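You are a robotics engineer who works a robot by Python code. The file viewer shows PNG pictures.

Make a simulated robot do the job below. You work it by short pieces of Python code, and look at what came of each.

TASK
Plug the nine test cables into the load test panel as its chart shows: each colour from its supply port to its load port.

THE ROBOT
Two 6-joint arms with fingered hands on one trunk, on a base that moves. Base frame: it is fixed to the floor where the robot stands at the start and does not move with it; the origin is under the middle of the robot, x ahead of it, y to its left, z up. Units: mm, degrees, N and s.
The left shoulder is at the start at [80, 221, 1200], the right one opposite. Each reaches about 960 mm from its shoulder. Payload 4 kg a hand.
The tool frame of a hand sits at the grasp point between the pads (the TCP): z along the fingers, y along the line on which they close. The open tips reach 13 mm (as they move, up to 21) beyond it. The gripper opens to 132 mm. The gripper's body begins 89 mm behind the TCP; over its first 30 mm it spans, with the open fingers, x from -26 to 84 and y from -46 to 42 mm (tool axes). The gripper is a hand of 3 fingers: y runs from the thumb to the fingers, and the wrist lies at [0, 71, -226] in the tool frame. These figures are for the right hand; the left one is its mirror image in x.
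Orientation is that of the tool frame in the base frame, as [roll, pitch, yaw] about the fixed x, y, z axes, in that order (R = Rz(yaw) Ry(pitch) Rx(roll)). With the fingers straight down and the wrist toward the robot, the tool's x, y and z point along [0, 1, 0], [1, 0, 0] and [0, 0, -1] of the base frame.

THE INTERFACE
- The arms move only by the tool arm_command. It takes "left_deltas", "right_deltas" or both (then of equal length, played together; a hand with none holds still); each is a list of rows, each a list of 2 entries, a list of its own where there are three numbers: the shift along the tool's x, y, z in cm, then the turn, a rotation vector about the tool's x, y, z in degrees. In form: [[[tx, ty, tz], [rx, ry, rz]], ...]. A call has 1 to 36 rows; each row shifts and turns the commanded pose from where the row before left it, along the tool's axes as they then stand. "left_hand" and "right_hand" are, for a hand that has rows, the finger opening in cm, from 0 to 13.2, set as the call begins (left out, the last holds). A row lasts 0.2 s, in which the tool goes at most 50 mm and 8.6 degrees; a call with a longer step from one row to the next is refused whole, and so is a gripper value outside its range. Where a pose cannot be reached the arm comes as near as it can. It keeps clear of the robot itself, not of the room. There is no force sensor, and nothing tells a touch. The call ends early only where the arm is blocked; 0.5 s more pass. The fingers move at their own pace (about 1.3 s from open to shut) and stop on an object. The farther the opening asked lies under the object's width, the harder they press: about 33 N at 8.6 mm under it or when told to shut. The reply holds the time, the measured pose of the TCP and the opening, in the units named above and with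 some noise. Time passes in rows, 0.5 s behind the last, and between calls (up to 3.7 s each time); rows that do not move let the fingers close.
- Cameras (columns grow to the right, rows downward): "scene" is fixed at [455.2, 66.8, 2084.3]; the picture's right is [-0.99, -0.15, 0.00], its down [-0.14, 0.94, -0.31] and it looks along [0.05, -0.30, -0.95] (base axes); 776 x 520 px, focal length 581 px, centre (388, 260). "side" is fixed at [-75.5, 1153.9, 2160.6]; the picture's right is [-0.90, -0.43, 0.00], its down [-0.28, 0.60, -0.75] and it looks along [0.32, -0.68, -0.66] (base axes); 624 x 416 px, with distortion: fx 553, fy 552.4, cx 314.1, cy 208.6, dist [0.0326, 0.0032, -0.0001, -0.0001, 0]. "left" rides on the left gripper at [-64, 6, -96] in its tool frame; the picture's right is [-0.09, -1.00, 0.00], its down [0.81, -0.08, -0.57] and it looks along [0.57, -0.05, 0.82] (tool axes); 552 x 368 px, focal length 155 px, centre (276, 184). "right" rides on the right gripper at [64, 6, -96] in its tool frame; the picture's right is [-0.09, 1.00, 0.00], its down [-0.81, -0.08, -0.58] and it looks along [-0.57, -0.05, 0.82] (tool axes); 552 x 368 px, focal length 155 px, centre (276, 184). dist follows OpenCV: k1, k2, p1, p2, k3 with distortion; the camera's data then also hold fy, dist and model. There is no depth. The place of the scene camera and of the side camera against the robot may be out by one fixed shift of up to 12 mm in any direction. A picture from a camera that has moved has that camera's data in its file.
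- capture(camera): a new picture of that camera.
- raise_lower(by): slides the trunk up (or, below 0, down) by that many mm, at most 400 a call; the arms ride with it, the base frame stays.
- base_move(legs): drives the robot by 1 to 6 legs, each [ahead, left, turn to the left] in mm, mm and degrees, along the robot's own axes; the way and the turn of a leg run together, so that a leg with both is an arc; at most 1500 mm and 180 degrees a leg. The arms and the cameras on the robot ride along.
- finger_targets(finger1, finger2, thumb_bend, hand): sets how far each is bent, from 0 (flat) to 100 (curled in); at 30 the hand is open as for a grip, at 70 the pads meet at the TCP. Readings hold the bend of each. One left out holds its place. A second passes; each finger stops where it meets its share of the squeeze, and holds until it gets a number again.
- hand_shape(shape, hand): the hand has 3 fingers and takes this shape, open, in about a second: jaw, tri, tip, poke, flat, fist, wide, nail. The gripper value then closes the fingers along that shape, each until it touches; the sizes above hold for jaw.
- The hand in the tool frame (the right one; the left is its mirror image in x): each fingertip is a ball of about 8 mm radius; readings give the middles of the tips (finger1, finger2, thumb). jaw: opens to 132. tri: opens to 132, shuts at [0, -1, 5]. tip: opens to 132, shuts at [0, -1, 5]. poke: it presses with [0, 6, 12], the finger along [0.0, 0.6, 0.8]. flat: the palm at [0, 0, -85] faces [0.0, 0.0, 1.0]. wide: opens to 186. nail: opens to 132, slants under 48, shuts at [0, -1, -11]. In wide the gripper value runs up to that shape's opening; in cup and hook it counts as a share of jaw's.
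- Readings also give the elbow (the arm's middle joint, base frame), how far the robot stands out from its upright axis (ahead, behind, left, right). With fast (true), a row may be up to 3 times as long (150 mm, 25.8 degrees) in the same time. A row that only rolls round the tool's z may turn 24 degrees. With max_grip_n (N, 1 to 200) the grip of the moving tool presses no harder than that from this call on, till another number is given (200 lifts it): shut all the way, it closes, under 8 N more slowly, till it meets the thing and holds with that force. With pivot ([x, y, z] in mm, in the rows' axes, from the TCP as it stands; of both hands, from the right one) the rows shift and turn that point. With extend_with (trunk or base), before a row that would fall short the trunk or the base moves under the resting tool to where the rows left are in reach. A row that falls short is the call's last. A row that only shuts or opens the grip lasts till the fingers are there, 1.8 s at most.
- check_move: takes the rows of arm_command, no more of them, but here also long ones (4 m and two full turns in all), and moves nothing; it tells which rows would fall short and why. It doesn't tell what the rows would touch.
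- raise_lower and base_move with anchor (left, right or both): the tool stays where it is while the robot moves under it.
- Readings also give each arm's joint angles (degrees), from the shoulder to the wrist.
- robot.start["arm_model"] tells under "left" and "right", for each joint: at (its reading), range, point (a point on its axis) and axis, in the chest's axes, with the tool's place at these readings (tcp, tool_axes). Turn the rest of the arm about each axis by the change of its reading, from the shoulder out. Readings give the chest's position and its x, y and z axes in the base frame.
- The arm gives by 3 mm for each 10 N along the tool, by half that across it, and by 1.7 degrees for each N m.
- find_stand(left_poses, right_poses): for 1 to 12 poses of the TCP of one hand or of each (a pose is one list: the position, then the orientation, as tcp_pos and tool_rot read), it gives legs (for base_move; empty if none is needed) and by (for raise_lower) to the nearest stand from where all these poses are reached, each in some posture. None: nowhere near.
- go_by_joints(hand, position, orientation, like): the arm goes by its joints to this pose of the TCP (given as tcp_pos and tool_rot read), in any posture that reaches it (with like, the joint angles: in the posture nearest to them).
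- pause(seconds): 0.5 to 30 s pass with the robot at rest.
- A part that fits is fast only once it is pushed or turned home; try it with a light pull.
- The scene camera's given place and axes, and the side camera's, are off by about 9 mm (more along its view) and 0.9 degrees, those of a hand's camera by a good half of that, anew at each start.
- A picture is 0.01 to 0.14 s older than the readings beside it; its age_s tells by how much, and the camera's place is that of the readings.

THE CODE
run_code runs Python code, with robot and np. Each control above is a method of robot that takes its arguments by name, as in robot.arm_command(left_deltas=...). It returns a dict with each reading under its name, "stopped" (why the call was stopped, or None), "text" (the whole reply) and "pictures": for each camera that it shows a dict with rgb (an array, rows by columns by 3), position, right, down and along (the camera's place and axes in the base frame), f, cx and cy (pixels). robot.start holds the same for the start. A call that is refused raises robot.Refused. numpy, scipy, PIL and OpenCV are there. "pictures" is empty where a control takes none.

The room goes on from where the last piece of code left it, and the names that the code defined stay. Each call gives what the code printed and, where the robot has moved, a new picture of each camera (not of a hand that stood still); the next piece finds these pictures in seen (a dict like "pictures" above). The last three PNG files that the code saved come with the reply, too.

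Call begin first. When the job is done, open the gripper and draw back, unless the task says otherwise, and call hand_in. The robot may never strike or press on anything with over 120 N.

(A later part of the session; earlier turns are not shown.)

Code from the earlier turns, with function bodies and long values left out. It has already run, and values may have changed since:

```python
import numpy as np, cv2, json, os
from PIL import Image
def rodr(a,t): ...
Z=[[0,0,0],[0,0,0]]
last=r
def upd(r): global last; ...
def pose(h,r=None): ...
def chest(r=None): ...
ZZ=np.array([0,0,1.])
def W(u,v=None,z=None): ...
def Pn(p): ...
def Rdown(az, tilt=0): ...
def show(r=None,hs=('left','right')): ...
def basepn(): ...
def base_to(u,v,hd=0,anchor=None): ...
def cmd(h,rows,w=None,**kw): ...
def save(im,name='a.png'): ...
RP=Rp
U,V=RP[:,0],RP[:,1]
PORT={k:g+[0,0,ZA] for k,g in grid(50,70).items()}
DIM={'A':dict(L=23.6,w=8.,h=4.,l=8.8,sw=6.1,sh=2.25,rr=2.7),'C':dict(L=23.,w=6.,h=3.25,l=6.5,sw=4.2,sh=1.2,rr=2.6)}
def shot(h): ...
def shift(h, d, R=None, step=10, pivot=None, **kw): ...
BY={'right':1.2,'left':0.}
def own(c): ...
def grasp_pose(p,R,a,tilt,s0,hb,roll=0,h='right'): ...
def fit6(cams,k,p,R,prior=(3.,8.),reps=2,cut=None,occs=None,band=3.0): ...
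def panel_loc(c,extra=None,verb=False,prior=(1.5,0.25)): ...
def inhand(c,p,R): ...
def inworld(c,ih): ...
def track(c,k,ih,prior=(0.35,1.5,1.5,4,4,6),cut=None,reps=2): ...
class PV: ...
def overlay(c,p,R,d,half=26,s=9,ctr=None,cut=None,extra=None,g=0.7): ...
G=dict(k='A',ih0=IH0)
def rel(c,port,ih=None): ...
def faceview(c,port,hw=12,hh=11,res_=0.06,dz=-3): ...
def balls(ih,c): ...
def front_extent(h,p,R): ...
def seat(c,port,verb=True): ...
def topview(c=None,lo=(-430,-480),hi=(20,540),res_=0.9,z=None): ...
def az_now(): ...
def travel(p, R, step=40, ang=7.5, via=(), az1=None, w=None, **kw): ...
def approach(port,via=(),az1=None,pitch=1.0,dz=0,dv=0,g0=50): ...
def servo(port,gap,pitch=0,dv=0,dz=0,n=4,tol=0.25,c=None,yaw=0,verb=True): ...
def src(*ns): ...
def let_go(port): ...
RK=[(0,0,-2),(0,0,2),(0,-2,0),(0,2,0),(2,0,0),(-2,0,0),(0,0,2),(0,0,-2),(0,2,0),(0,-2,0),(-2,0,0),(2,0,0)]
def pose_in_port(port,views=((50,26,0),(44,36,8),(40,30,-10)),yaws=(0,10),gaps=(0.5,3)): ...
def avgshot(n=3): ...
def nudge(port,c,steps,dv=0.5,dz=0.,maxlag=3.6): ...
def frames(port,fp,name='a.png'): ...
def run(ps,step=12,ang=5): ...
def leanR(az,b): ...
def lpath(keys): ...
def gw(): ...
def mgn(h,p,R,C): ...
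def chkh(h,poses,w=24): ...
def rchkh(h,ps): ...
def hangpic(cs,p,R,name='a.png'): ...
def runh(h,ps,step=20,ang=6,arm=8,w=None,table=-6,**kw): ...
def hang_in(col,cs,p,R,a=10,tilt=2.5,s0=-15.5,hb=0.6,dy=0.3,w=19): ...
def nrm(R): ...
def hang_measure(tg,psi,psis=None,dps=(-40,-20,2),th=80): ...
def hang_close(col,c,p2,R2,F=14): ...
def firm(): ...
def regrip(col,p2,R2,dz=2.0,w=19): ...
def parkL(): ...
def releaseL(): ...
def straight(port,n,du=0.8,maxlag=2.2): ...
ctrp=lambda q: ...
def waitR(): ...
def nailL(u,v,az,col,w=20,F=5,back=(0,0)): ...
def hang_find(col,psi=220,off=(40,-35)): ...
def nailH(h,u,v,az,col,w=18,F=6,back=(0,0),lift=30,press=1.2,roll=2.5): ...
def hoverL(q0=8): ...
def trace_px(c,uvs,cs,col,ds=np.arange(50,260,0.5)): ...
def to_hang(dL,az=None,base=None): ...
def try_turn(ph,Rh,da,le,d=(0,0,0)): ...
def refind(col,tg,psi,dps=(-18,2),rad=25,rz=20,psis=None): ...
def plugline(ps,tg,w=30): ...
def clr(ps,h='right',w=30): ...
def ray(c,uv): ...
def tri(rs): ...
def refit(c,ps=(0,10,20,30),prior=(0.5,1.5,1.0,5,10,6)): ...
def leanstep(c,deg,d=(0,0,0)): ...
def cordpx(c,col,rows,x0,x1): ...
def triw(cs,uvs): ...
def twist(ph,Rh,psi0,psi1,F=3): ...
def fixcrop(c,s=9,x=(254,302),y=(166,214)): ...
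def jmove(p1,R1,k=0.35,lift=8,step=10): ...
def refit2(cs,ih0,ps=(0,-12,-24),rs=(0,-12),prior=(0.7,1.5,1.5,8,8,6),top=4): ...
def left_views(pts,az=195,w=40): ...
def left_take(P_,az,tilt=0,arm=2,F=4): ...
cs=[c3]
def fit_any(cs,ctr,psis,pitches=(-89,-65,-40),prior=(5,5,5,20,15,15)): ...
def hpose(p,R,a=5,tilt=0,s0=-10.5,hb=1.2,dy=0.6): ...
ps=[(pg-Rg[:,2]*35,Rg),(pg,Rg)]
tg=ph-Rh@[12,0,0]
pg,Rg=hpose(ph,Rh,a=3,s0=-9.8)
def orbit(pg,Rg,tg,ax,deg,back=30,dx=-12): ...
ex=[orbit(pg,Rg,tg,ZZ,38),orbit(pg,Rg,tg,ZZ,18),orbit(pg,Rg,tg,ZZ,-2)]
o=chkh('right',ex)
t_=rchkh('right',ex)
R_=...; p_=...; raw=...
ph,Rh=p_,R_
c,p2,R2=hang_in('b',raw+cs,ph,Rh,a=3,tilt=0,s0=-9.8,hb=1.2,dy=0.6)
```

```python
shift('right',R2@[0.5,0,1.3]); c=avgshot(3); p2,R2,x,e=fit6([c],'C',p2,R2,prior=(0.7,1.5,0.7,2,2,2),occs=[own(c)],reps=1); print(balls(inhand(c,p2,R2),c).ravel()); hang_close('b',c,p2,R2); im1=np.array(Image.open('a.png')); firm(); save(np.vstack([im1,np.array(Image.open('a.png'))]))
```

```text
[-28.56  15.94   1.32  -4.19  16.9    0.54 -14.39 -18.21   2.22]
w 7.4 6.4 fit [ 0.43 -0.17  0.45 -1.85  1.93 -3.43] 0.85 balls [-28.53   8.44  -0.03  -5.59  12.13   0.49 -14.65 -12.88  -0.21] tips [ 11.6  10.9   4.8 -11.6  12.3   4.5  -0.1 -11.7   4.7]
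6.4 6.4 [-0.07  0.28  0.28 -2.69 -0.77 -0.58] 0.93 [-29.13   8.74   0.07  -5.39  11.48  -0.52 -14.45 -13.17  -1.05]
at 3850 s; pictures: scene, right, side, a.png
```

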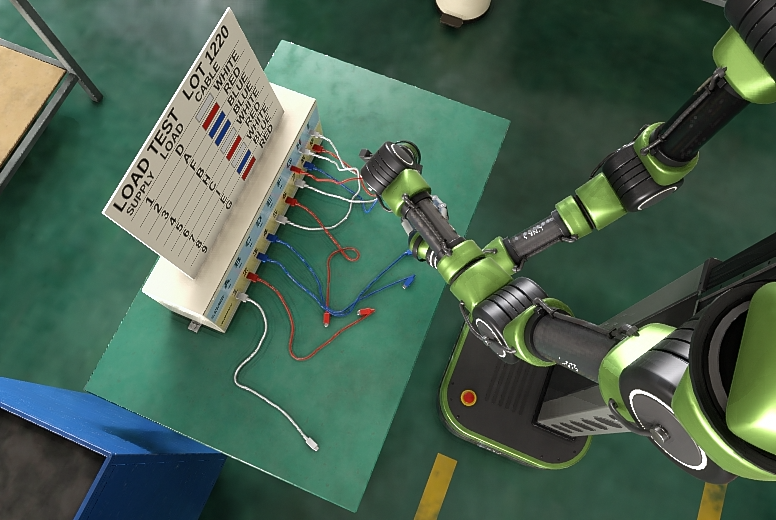

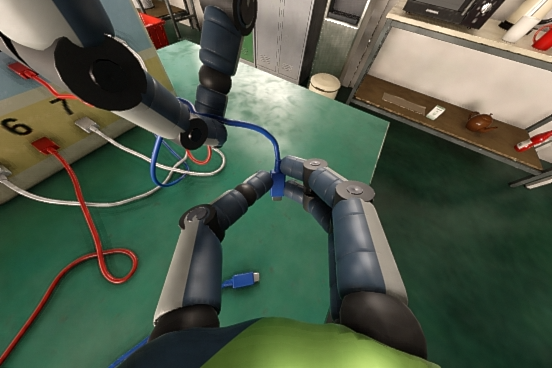

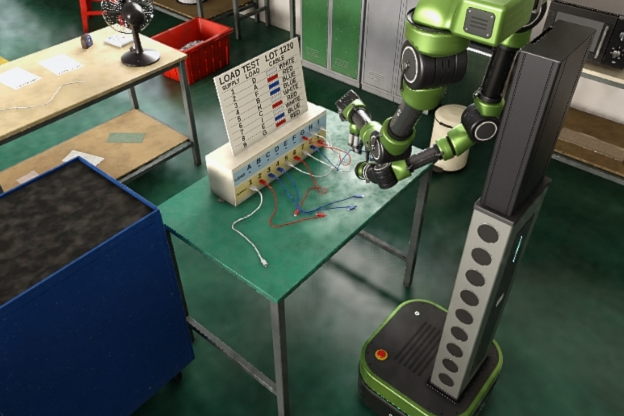

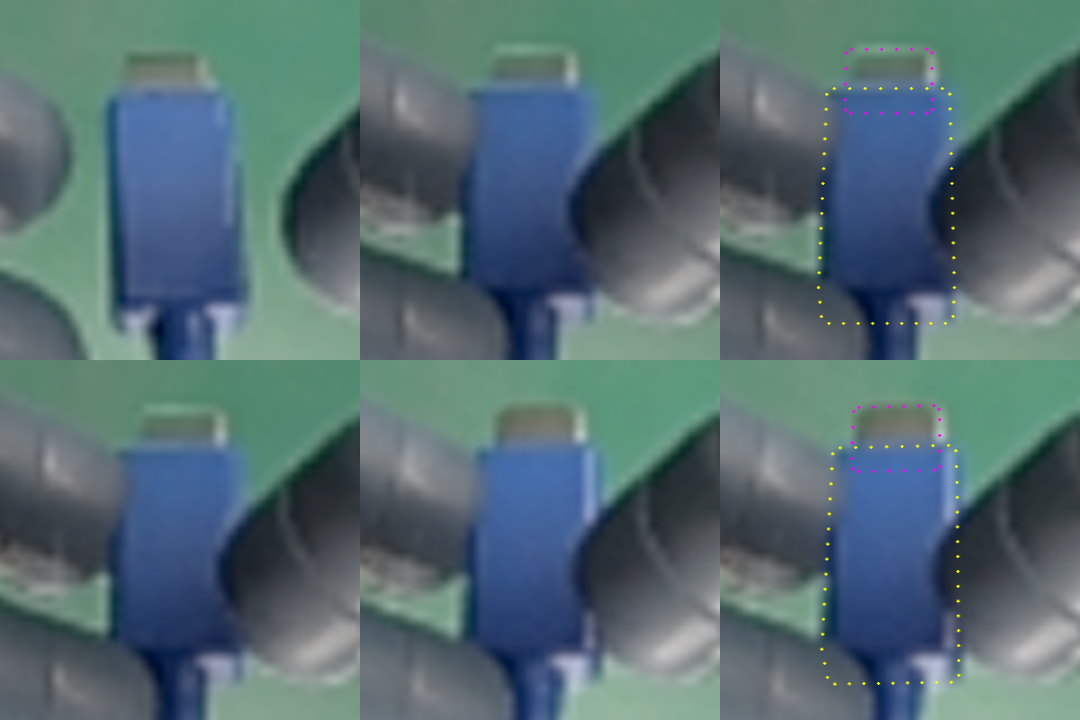

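```python
cs_=[shot('right')]; print(chkh('left',[pose('left')],w=44)); cmd('left',[Z,Z],w=44,max_grip_n=30); ca=shot('left'); cs_.append(shot('right')); print(gw())
save(np.hstack([cv2.resize(ca['rgb'][80:270,190:360],None,fx=2.27,fy=432/190,interpolation=cv2.INTER_CUBIC)]+[fixcrop(q,9) for q in cs_]))
```

```text
{'joint': 49, 'table': 142, 'panel': 183, 'arm': 15}
6.4
at 3851 s; pictures: scene, left, side, a.png
```

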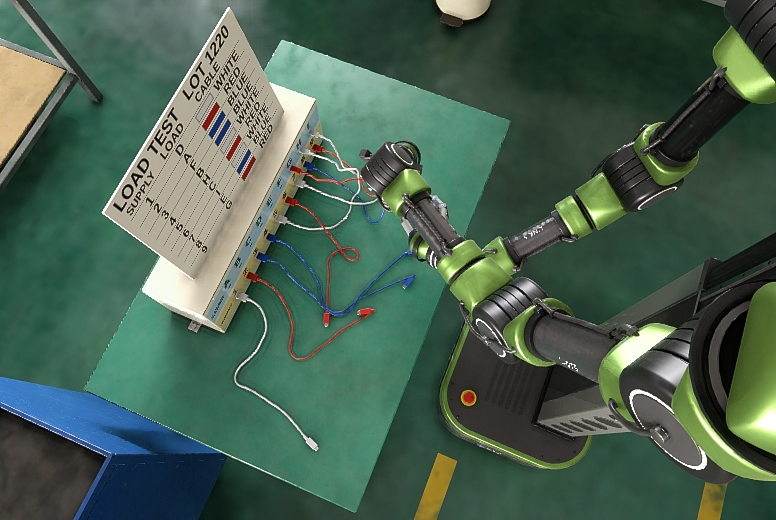

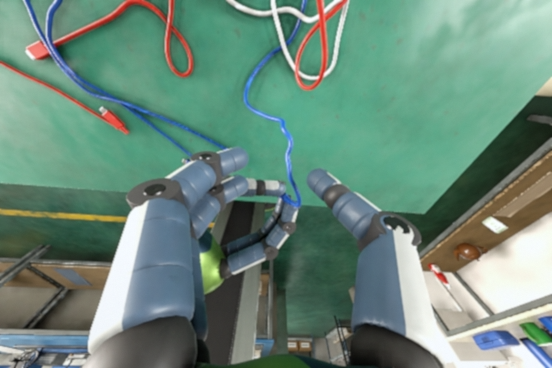

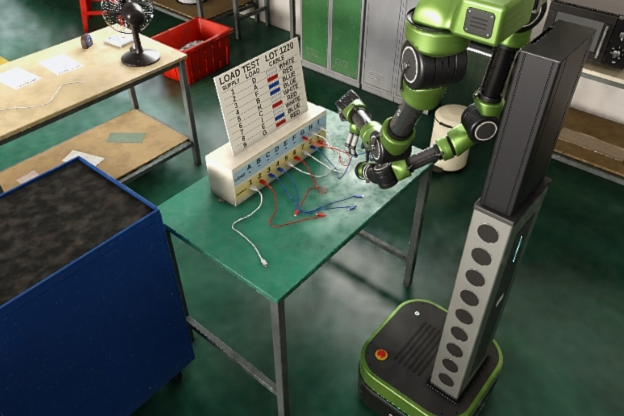

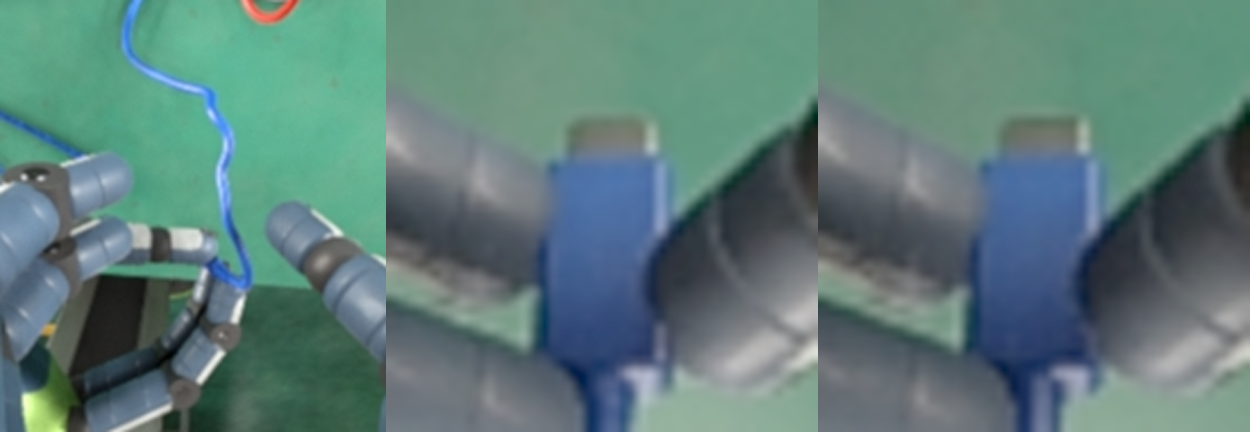

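```python
G['ih0']=G['ih']; shift('left',ZZ*70+U*10,step=15); parkL(); cs_=[shot('right')]; jmove(W(-255,-85,910),leanR(275,25)); cs_.append(shot('right')); print(gw())
base_to(-740,60,anchor='right'); run(lpath([(-235,-40,912,255,22),(-215,0,918,230,16)]),step=10,ang=5)
upd(robot.raise_lower(by=float(1586-last['chest position'][2]),anchor='right')); base_to(-595,120,anchor='right'); cs_.append(shot('right')); print(gw(),basepn())
for q in cs_: ih,x,e=track(q,'C',G['ih'],prior=(0.5,1.5,0.8,4,4,6)); print(x,round(e,2),balls(ih,q).ravel())
save(np.hstack([fixcrop(q,8) for q in cs_]))
```

```text
{'joint': 26, 'table': 212, 'panel': 147, 'arm': 54} [-320.  451. 1073.] lowest 1029.0
[ -25.  -10.    0.   86.  -58.  -23. -117.] {'joint': 17, 'table': 85, 'panel': 215, 'arm': 230} every row is in reach

6.5
6.5 (array([-598.35,  119.07]), np.float64(-0.19073634504051107))
[ 0.08  0.01  0.01 -0.61 -0.1  -0.48] 0.86 [-29.27   8.56   0.19  -5.56  11.51  -0.42 -15.29 -13.45   0.61]
[ 0.08 -0.13 -0.09 -0.36  0.33 -1.86] 1.06 [-29.48   8.23   0.11  -5.84  11.75  -0.33 -14.98 -13.43   0.73]
[ 0.04  0.02  0.    0.13 -0.96 -0.81] 0.99 [-29.28   8.44   0.37  -5.6   11.52  -0.63 -14.18 -11.65   0.96]
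at 3872 s; pictures: scene, right, left, side, a.png
```

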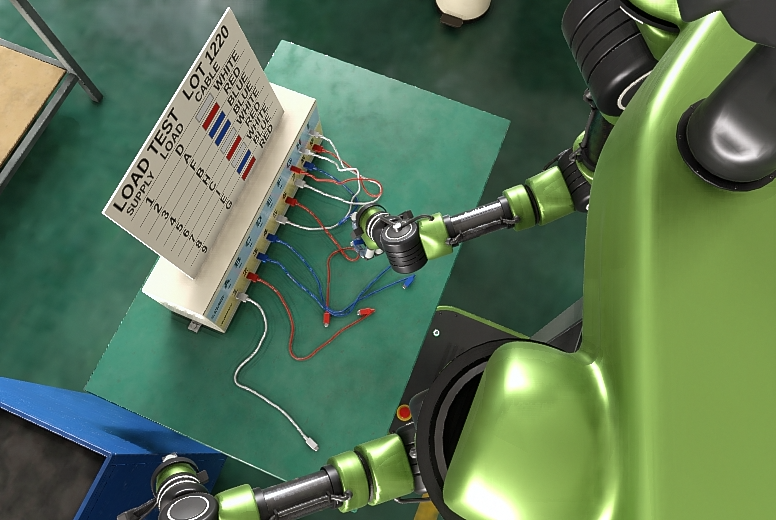

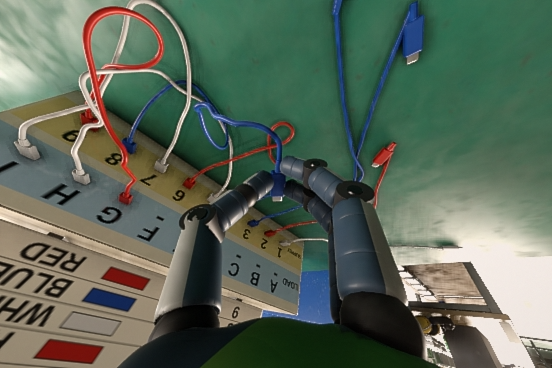

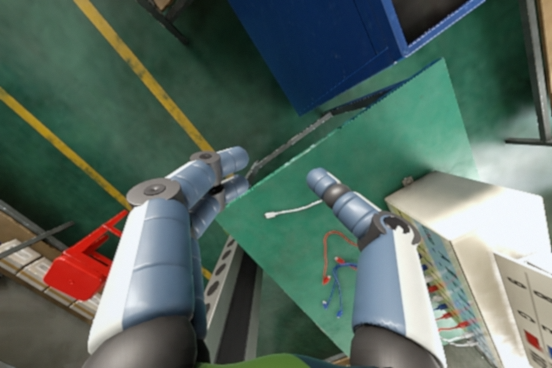

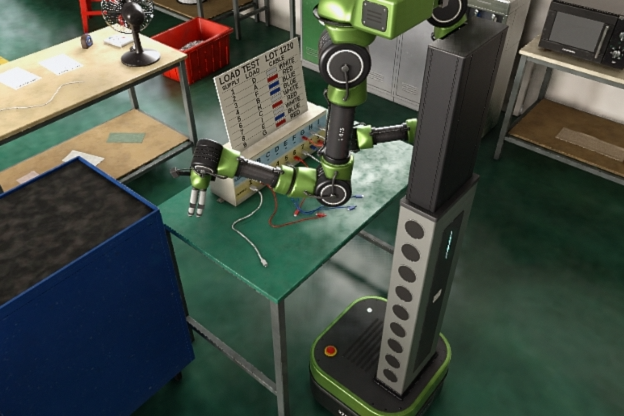

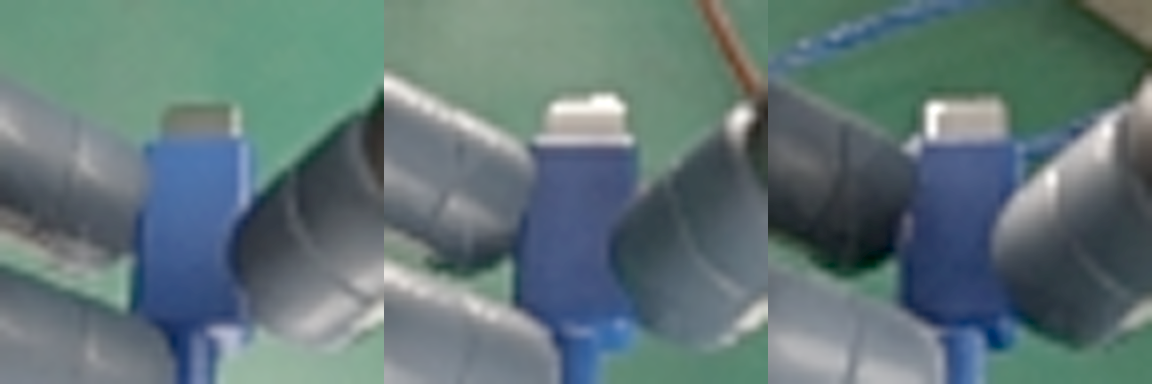

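```python
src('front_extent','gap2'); run(lpath([(-185,15,920,205,12),(-140,10,920,187,6)]),step=10,ang=5); c=approach('E'); print(rel(c,'E')); save(np.hstack([overlay(c,*inworld(c,G['ih']),d,half=30,s=8) for d in (None,DIM['C'])]))
```

```text
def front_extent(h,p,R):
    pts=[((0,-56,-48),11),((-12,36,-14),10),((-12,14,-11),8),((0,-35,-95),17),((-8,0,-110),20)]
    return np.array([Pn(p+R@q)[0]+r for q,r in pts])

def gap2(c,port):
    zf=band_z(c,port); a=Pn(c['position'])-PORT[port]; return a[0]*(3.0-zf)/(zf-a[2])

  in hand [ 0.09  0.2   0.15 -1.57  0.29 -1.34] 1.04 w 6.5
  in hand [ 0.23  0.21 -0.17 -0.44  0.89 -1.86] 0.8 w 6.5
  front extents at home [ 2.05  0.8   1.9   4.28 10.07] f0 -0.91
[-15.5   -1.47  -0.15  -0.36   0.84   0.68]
at 3878 s; pictures: scene, right, side, a.png
```

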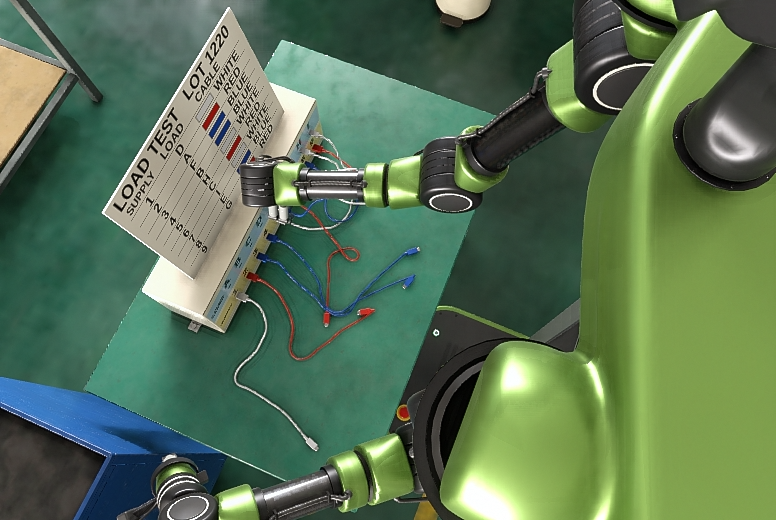

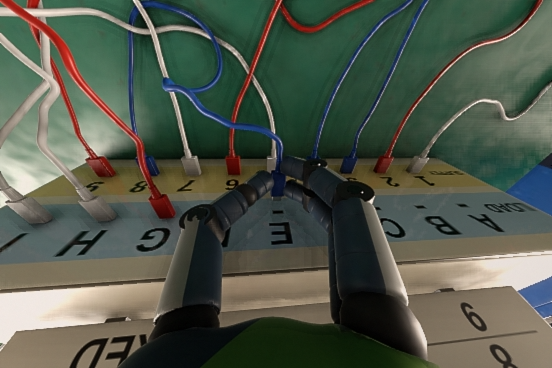

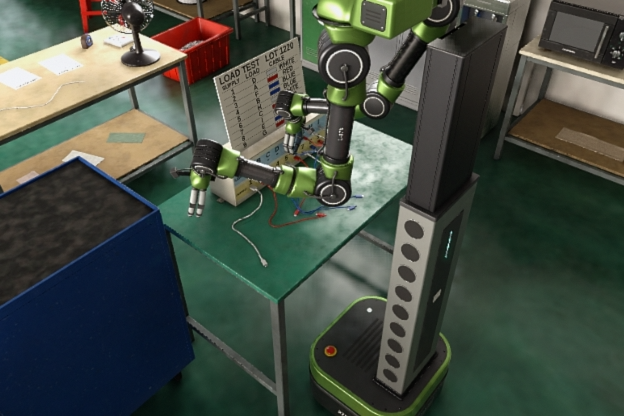

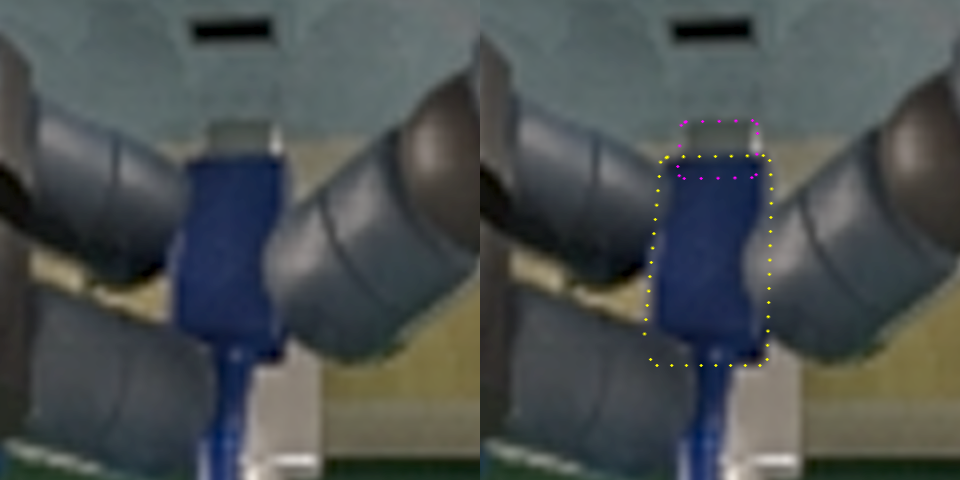

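```python
def begin_in(port,dz=0.7,dv=0.,gap=3.5,pitch=1.0):
    c=servo(port,gap,pitch,dv,dz); G['ucmd']=rel(c,port)[0]; G['fp']=[c]; return c
c=begin_in('E'); c=nudge('E',c,[(0,0,0)]*7,dv=0,dz=0.7,maxlag=2.6); frames('E',G['fp'])
```

```text
servo [-3.26  0.19  0.91 -0.32  1.01  0.19]
[-3.2 0.2 0.9 g9.2 L0.8] [-1.9 0.2 1.2 g8.6 L0.4] [-1.0 0.2 0.8 g7.9 L0.4] [-0.8 0.1 0.7 g7.9 L1.2] [-0.3 0.0 0.9 g7.2 L1.6] [0.4 0.1 0.6 g6.7 L1.8] [0.4 0.1 0.6 g6.7 L2.6] w 6.5
at 3886 s; pictures: scene, right, side, a.png
```

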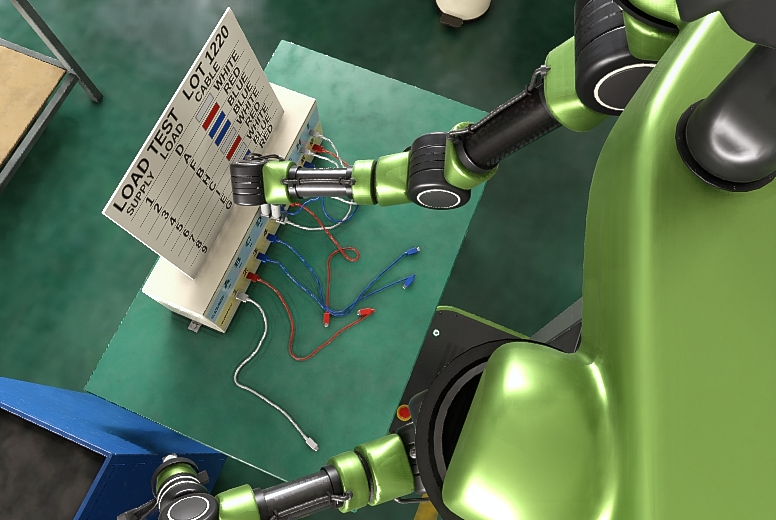

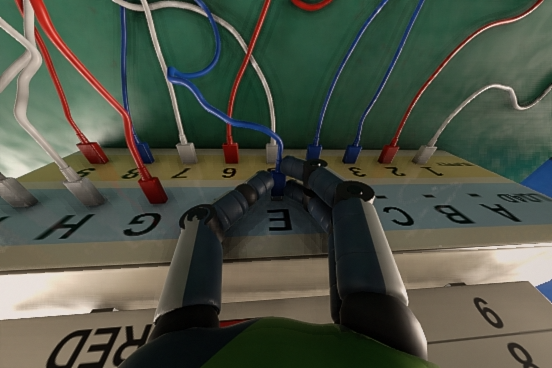

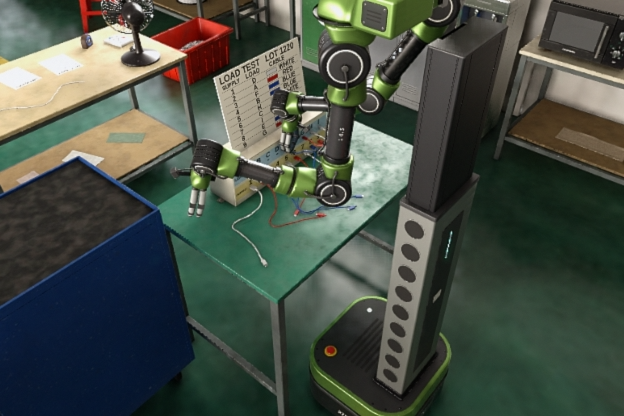

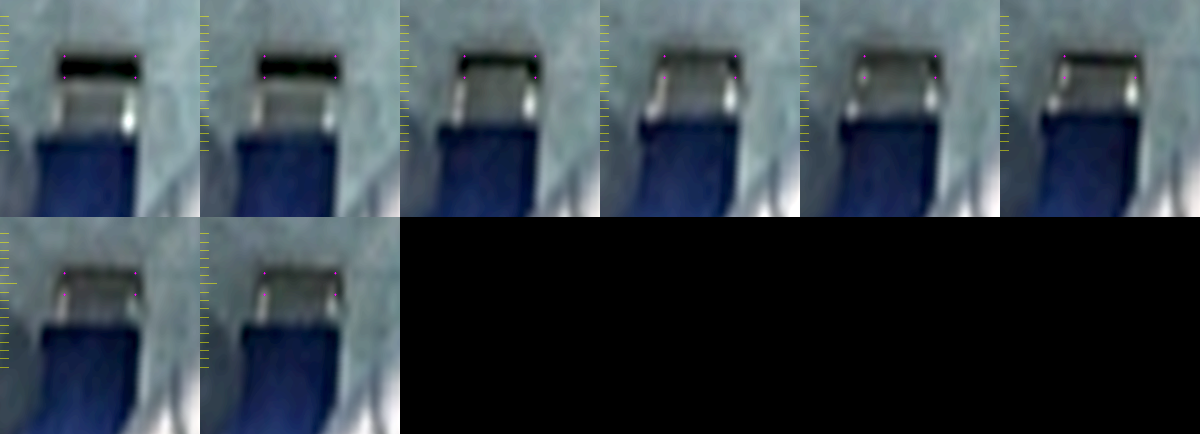

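```python
print(RK); G['fp']=[c]; c=nudge('E',c,RK[:5],dv=0.2,dz=0.6,maxlag=3.5); frames('E',G['fp'])
```

```text
[(0, 0, -2), (0, 0, 2), (0, -2, 0), (0, 2, 0), (2, 0, 0), (-2, 0, 0), (0, 0, 2), (0, 0, -2), (0, 2, 0), (0, -2, 0), (-2, 0, 0), (2, 0, 0)]
[0.8 0.1 0.2 g6.6 L3.1] [1.4 0.1 0.8 g5.7 L2.9] [1.5 -0.1 1.0 g5.8 L3.4] [1.6 0.3 0.2 g5.7 L3.4] [1.8 0.5 0.5 g5.4 L3.3] w 6.4
at 3891 s; pictures: scene, side, a.png
```

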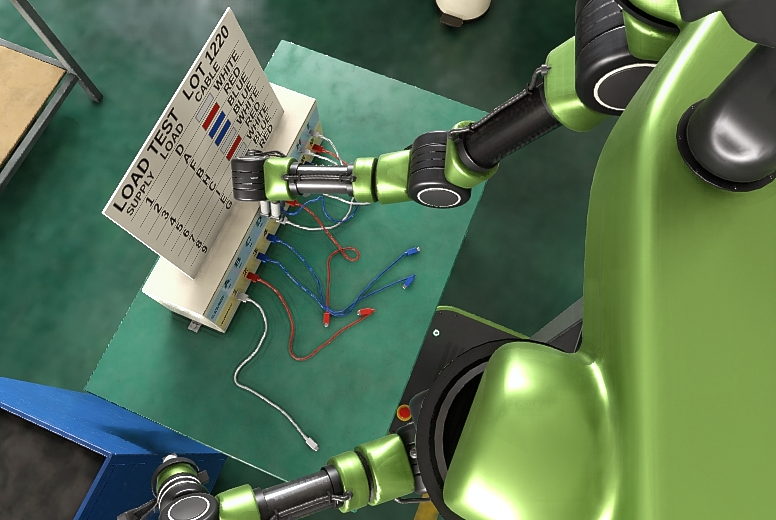

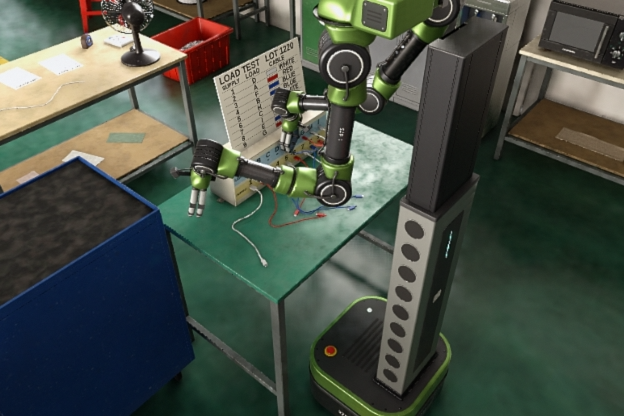

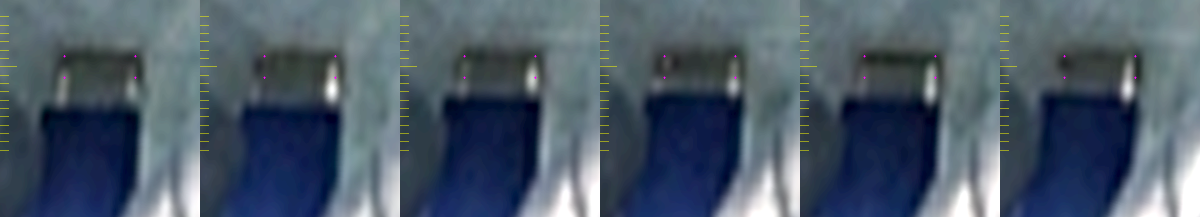

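```python
G['fp']=[c]; c=nudge('E',c,RK[5:12]+RK[:4],dv=0.3,dz=0.5,maxlag=4.6); frames('E',G['fp']); ih,x,e=track(c,'C',G['ih'],prior=(1,1.5,0.8,4,4,6),cut=3); print(x,e)
```

```text
[2.0 0.5 0.5 g5.4 L4.0] [2.1 0.1 0.8 g5.0 L4.5] [2.3 0.2 0.4 g5.1 L4.4] [2.5 0.2 0.3 g4.7 L4.4] [2.6 0.1 0.3 g4.9 L4.5] [2.6 0.4 0.6 g4.7 L4.5] [2.7 0.3 0.3 g4.9 L4.5] [2.8 0.2 0.0 g4.8 L4.6] [2.8 0.4 0.4 g4.6 L4.5] [2.8 0.4 0.7 g4.6 L4.6] [2.9 0.3 0.3 g4.3 L4.5] w 6.4
[-0.09  0.16 -0.06  0.35 -0.04 -0.86] 0.7917757100782485
at 3904 s; pictures: scene, side, a.png
```

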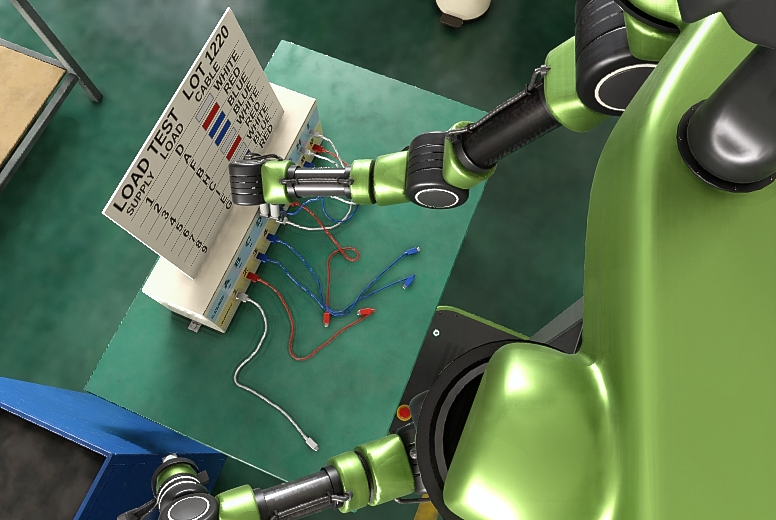

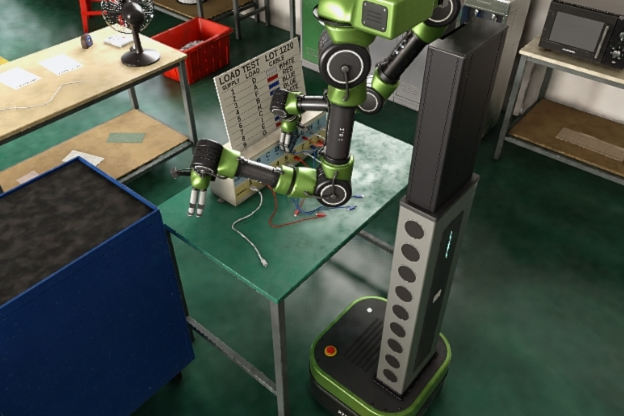

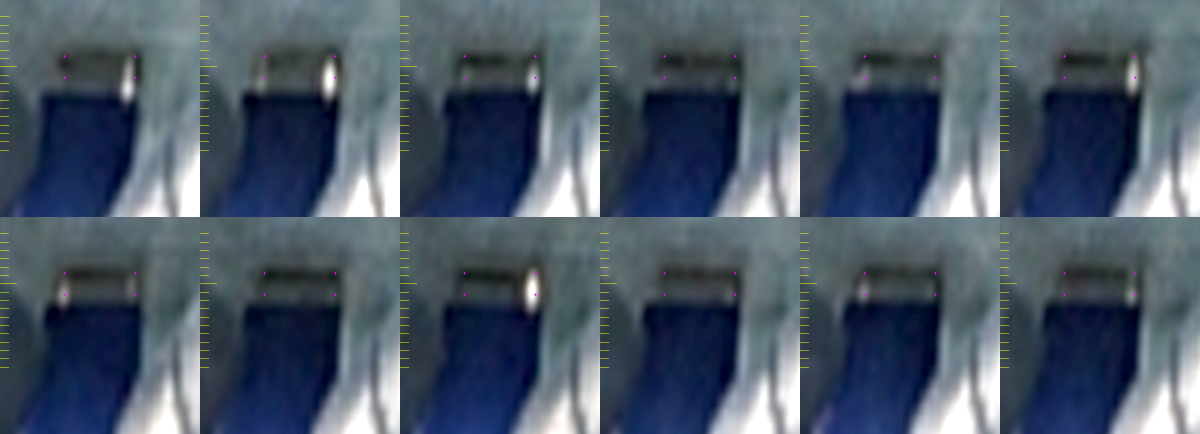

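```python
cmd('right',[Z],max_grip_n=18); G['fp']=[c]; c=nudge('E',c,RK[:8],dv=0.3,dz=0.5,maxlag=6.2); frames('E',G['fp']); ih,x,e=track(c,'C',G['ih'],prior=(1,1.5,0.8,4,4,6),cut=2); print(x,e, front_extent('right',c['tp'],c['tR']), rel(c,'E'))
```

```text
[3.1 0.1 0.2 g4.6 L5.2] [3.4 0.2 0.1 g4.4 L5.9] [4.1 0.1 0.7 g3.7 L5.5] [4.5 0.2 0.4 g2.7 L5.8] [5.4 0.3 0.3 g2.3 L5.4] [5.7 0.1 0.3 g1.8 L5.8] [5.8 0.3 0.3 g1.7 L6.2] [5.9 0.1 0.3 g1.6 L6.0] w 6.8
[-1.01  0.81 -0.56  1.36 -1.94 -0.33] 0.9801761179639725 [ 2.05  0.47  1.53  4.83 10.83] [5.93 0.06 0.33 0.01 0.34 0.17]
at 3912 s; pictures: scene, side, a.png
```

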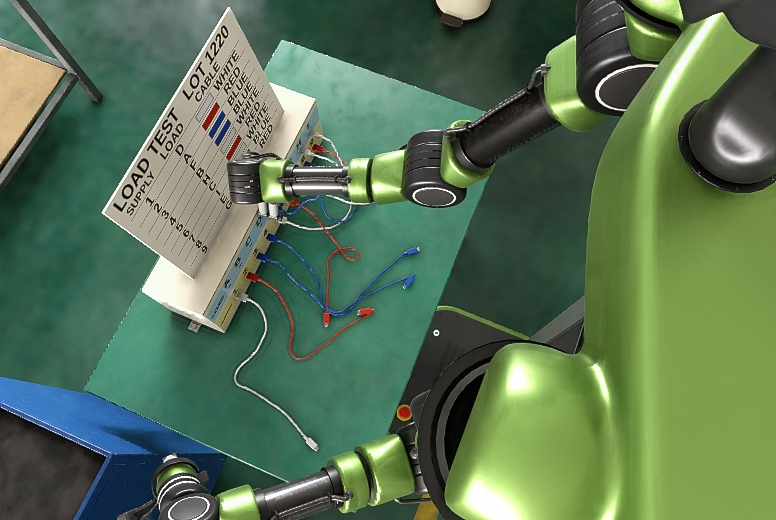

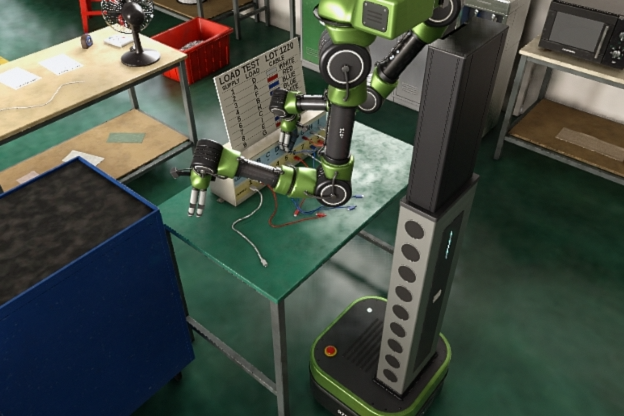

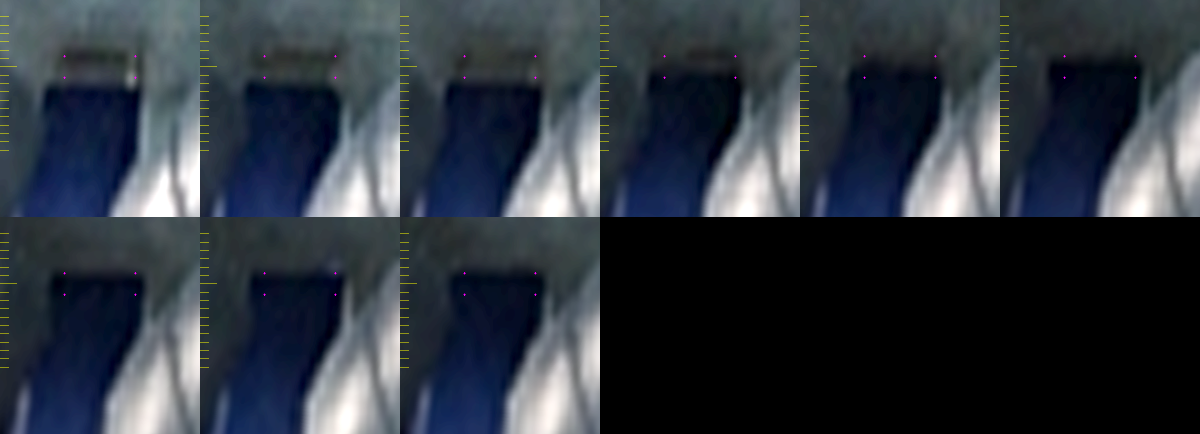

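```python
print(let_go('E')); p,R=pose_in_port('E'); save(np.hstack(G['ppics']))
```

```text
seat E [-0.35 -0.02  0.01] [-0.03  0.03  0.06] 0.85
-0.34683386763859103
E 1.00 [-0.34  0.2   0.25] [ 0.04 -0.23 -1.77]
at 3920 s; pictures: scene, right, side, a.png
```

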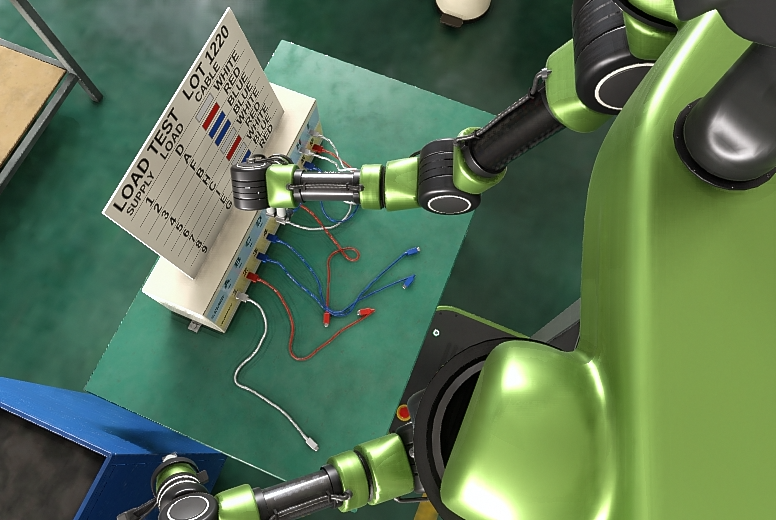

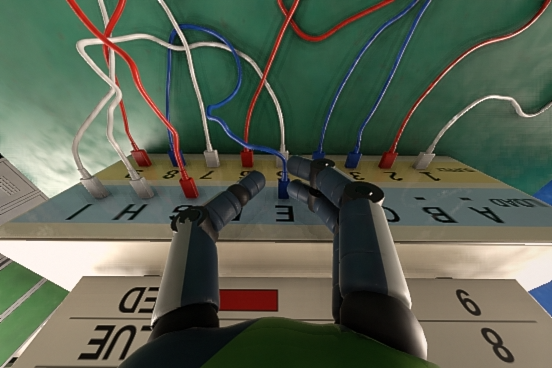

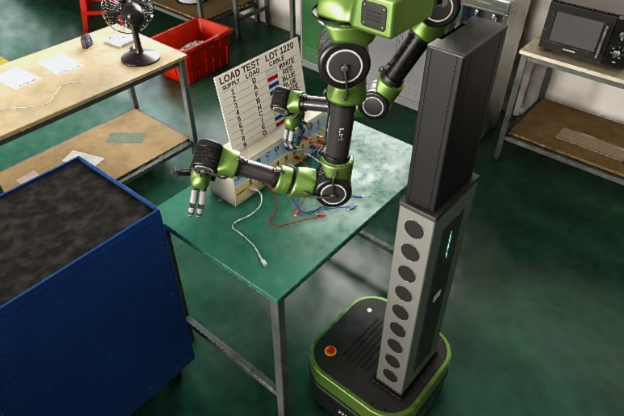

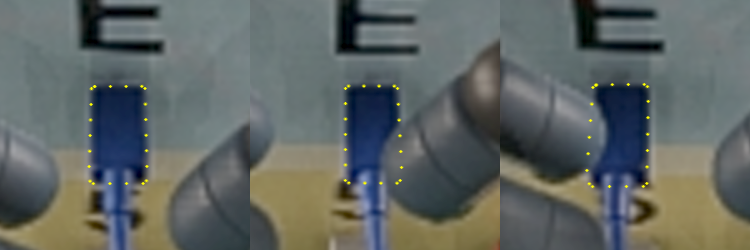

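```python
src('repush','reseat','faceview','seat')
ims=[]
for pt in ('E','G'):
    p_=W(PORT[pt]+[-26,0,62]); travel(p_,Rdown(182),az1=182,step=20,via=[W(PORT['E']+[-50,0,70])] if pt=='E' else ()); q=panel_loc(shot('right')); print(pt,Pn(q['position'])-PORT[pt]); ps_,Rs_=seat(q,pt); ims.append(cv2.resize(faceview(q,pt,hw=12,hh=20,dz=-10),None,fx=1,fy=1)); ims.append(cv2.resize(overlay(q,ps_,Rs_,None,half=16,s=12),(ims[-1].shape[0],ims[-1].shape[0])))
save(np.hstack(ims))
```

```text
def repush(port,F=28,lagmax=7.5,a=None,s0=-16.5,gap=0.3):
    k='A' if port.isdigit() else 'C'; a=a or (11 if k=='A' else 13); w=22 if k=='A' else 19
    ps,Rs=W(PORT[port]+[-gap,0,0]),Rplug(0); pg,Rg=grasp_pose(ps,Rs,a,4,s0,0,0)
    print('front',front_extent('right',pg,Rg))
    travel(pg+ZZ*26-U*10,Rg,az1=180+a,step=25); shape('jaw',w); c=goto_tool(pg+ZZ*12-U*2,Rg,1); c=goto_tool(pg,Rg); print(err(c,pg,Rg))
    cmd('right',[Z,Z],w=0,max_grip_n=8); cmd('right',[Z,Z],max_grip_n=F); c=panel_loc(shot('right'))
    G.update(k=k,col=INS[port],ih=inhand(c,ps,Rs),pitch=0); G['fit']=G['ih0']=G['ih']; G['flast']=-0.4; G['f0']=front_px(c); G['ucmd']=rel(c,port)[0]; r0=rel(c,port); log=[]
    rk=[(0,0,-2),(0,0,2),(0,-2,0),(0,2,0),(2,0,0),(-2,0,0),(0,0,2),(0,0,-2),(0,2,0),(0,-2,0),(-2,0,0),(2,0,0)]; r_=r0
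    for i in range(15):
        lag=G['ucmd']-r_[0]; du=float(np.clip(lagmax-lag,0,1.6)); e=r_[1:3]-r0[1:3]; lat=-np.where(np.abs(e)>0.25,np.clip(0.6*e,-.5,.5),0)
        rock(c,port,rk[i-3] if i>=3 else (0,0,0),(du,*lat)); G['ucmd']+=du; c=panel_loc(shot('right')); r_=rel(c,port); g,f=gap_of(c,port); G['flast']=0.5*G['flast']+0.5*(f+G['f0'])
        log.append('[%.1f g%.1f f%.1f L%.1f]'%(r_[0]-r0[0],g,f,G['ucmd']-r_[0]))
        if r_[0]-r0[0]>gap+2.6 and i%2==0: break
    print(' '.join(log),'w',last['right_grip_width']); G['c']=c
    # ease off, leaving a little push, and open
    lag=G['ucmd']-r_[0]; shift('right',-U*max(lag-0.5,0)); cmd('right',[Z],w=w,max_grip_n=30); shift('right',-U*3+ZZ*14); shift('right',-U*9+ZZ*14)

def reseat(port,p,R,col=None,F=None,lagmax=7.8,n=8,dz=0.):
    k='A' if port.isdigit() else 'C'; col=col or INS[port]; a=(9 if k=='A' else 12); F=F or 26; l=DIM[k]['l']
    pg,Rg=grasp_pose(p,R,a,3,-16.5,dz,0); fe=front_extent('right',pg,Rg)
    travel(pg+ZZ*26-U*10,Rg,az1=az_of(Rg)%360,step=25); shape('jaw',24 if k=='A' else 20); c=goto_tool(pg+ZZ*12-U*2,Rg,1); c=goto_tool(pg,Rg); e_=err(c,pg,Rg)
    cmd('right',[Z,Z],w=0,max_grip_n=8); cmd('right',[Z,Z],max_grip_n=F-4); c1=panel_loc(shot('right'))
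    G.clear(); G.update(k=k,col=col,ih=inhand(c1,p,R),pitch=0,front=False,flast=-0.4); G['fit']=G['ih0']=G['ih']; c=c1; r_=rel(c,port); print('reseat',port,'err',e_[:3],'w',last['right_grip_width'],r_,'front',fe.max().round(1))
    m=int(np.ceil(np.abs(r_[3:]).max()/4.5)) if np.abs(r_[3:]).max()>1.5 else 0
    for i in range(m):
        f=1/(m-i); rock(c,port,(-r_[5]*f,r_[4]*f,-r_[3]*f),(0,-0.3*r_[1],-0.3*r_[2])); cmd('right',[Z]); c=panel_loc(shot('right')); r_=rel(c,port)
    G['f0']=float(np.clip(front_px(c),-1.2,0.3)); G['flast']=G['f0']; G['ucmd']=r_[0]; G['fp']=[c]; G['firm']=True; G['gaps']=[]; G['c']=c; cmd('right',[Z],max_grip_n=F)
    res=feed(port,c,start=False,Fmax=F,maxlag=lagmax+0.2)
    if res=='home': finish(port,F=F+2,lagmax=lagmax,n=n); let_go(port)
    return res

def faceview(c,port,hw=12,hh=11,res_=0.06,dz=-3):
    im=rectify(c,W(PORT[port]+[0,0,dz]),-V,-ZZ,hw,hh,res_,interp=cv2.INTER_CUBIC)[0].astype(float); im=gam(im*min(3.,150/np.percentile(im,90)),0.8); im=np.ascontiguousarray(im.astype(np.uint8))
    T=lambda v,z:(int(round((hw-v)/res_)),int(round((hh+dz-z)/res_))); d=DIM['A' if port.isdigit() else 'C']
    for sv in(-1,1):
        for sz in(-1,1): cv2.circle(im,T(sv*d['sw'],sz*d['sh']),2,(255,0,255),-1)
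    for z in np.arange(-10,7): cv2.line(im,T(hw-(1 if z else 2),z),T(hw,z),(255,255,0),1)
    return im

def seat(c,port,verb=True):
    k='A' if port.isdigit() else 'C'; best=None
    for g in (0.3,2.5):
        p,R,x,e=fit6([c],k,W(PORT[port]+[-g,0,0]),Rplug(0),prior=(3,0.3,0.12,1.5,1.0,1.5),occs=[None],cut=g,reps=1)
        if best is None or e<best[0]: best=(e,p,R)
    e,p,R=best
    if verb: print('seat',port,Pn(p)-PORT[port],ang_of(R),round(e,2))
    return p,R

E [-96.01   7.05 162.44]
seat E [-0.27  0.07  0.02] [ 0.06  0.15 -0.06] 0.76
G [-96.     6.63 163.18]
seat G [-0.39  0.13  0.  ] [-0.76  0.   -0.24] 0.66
at 3923 s; pictures: scene, right, side
```

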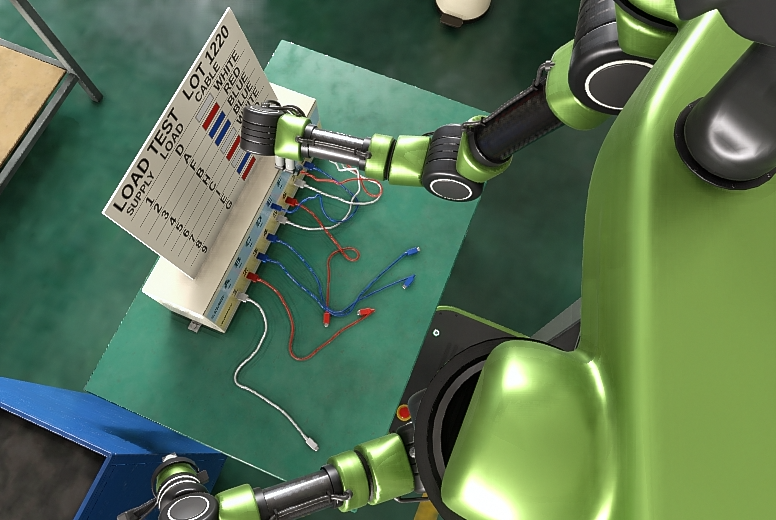

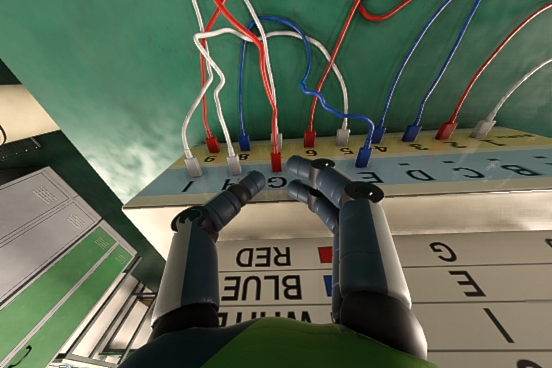

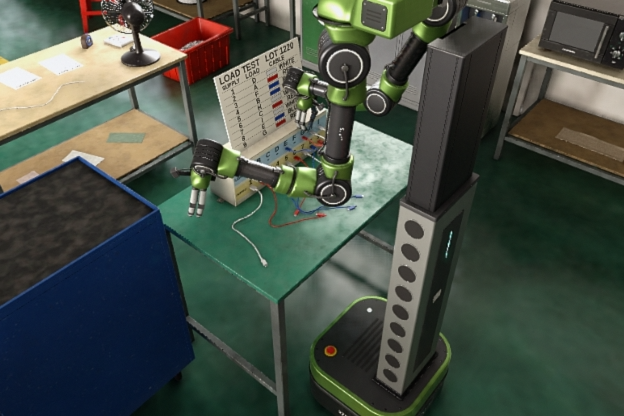

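```python
def retreat(u=-760,v=0,z=1536):
    p0=Pn(pose('right')[0]); run(lpath([(p0[0]-20,p0[1],995,az_now(),3),(-150,p0[1],1000,170,8),(-230,p0[1]*0.5,1000,140,12)]),step=25,ang=7); base_to(u,v); upd(robot.raise_lower(by=float(z-last['chest position'][2])))
retreat(); show(); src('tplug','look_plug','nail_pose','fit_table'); save(topview(),'b.png')
```

```text
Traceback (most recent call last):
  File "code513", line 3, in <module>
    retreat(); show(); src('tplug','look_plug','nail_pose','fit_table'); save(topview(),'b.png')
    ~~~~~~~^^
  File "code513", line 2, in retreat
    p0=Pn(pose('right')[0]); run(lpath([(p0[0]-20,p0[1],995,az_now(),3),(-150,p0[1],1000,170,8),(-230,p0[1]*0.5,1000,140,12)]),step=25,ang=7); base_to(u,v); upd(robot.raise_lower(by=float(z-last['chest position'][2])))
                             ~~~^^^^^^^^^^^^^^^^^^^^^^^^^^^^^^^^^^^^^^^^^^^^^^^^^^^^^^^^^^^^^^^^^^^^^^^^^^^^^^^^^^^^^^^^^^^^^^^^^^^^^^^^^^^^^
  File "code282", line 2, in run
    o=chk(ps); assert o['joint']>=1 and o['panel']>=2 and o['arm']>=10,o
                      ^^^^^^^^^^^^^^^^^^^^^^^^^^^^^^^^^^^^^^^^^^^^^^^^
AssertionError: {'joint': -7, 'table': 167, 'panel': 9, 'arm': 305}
at 3923 s; pictures: none, as the robot has not moved
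```

```python
def retreat(u=-760,v=0,z=1536):
    p0=Pn(pose('right')[0]); run(lpath([(p0[0]-25,p0[1],max(p0[2],985),az_now(),3),(-100,p0[1],995,185,10)]),step=25,ang=7); base_to(u,basepn()[0][1]); base_to(u,v); waitR(); upd(robot.raise_lower(by=float(z-last['chest position'][2])))
retreat(); show(); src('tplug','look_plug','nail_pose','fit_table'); save(topview(),'b.png')
```

```text
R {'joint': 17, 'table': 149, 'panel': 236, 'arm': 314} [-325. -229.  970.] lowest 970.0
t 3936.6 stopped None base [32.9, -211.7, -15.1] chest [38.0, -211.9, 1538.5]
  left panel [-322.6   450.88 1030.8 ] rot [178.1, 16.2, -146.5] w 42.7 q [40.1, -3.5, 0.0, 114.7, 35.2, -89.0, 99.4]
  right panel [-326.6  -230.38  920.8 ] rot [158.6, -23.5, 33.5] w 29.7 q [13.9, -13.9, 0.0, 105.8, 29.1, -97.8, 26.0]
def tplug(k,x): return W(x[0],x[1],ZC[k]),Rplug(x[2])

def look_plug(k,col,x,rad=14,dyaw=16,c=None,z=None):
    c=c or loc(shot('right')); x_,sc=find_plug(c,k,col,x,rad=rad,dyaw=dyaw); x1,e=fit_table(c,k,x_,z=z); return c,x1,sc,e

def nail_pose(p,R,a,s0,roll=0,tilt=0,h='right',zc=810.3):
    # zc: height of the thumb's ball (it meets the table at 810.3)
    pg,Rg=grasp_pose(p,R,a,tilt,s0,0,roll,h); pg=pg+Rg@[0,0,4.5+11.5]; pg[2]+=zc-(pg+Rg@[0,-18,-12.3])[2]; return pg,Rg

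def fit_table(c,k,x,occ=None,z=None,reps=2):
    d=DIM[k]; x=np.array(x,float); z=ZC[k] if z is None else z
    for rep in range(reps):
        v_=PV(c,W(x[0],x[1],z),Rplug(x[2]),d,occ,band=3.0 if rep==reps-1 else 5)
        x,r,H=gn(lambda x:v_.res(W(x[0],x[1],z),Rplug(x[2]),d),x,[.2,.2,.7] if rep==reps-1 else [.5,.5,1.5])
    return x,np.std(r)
at 3937 s; pictures: scene, right, left, side, b.png
```

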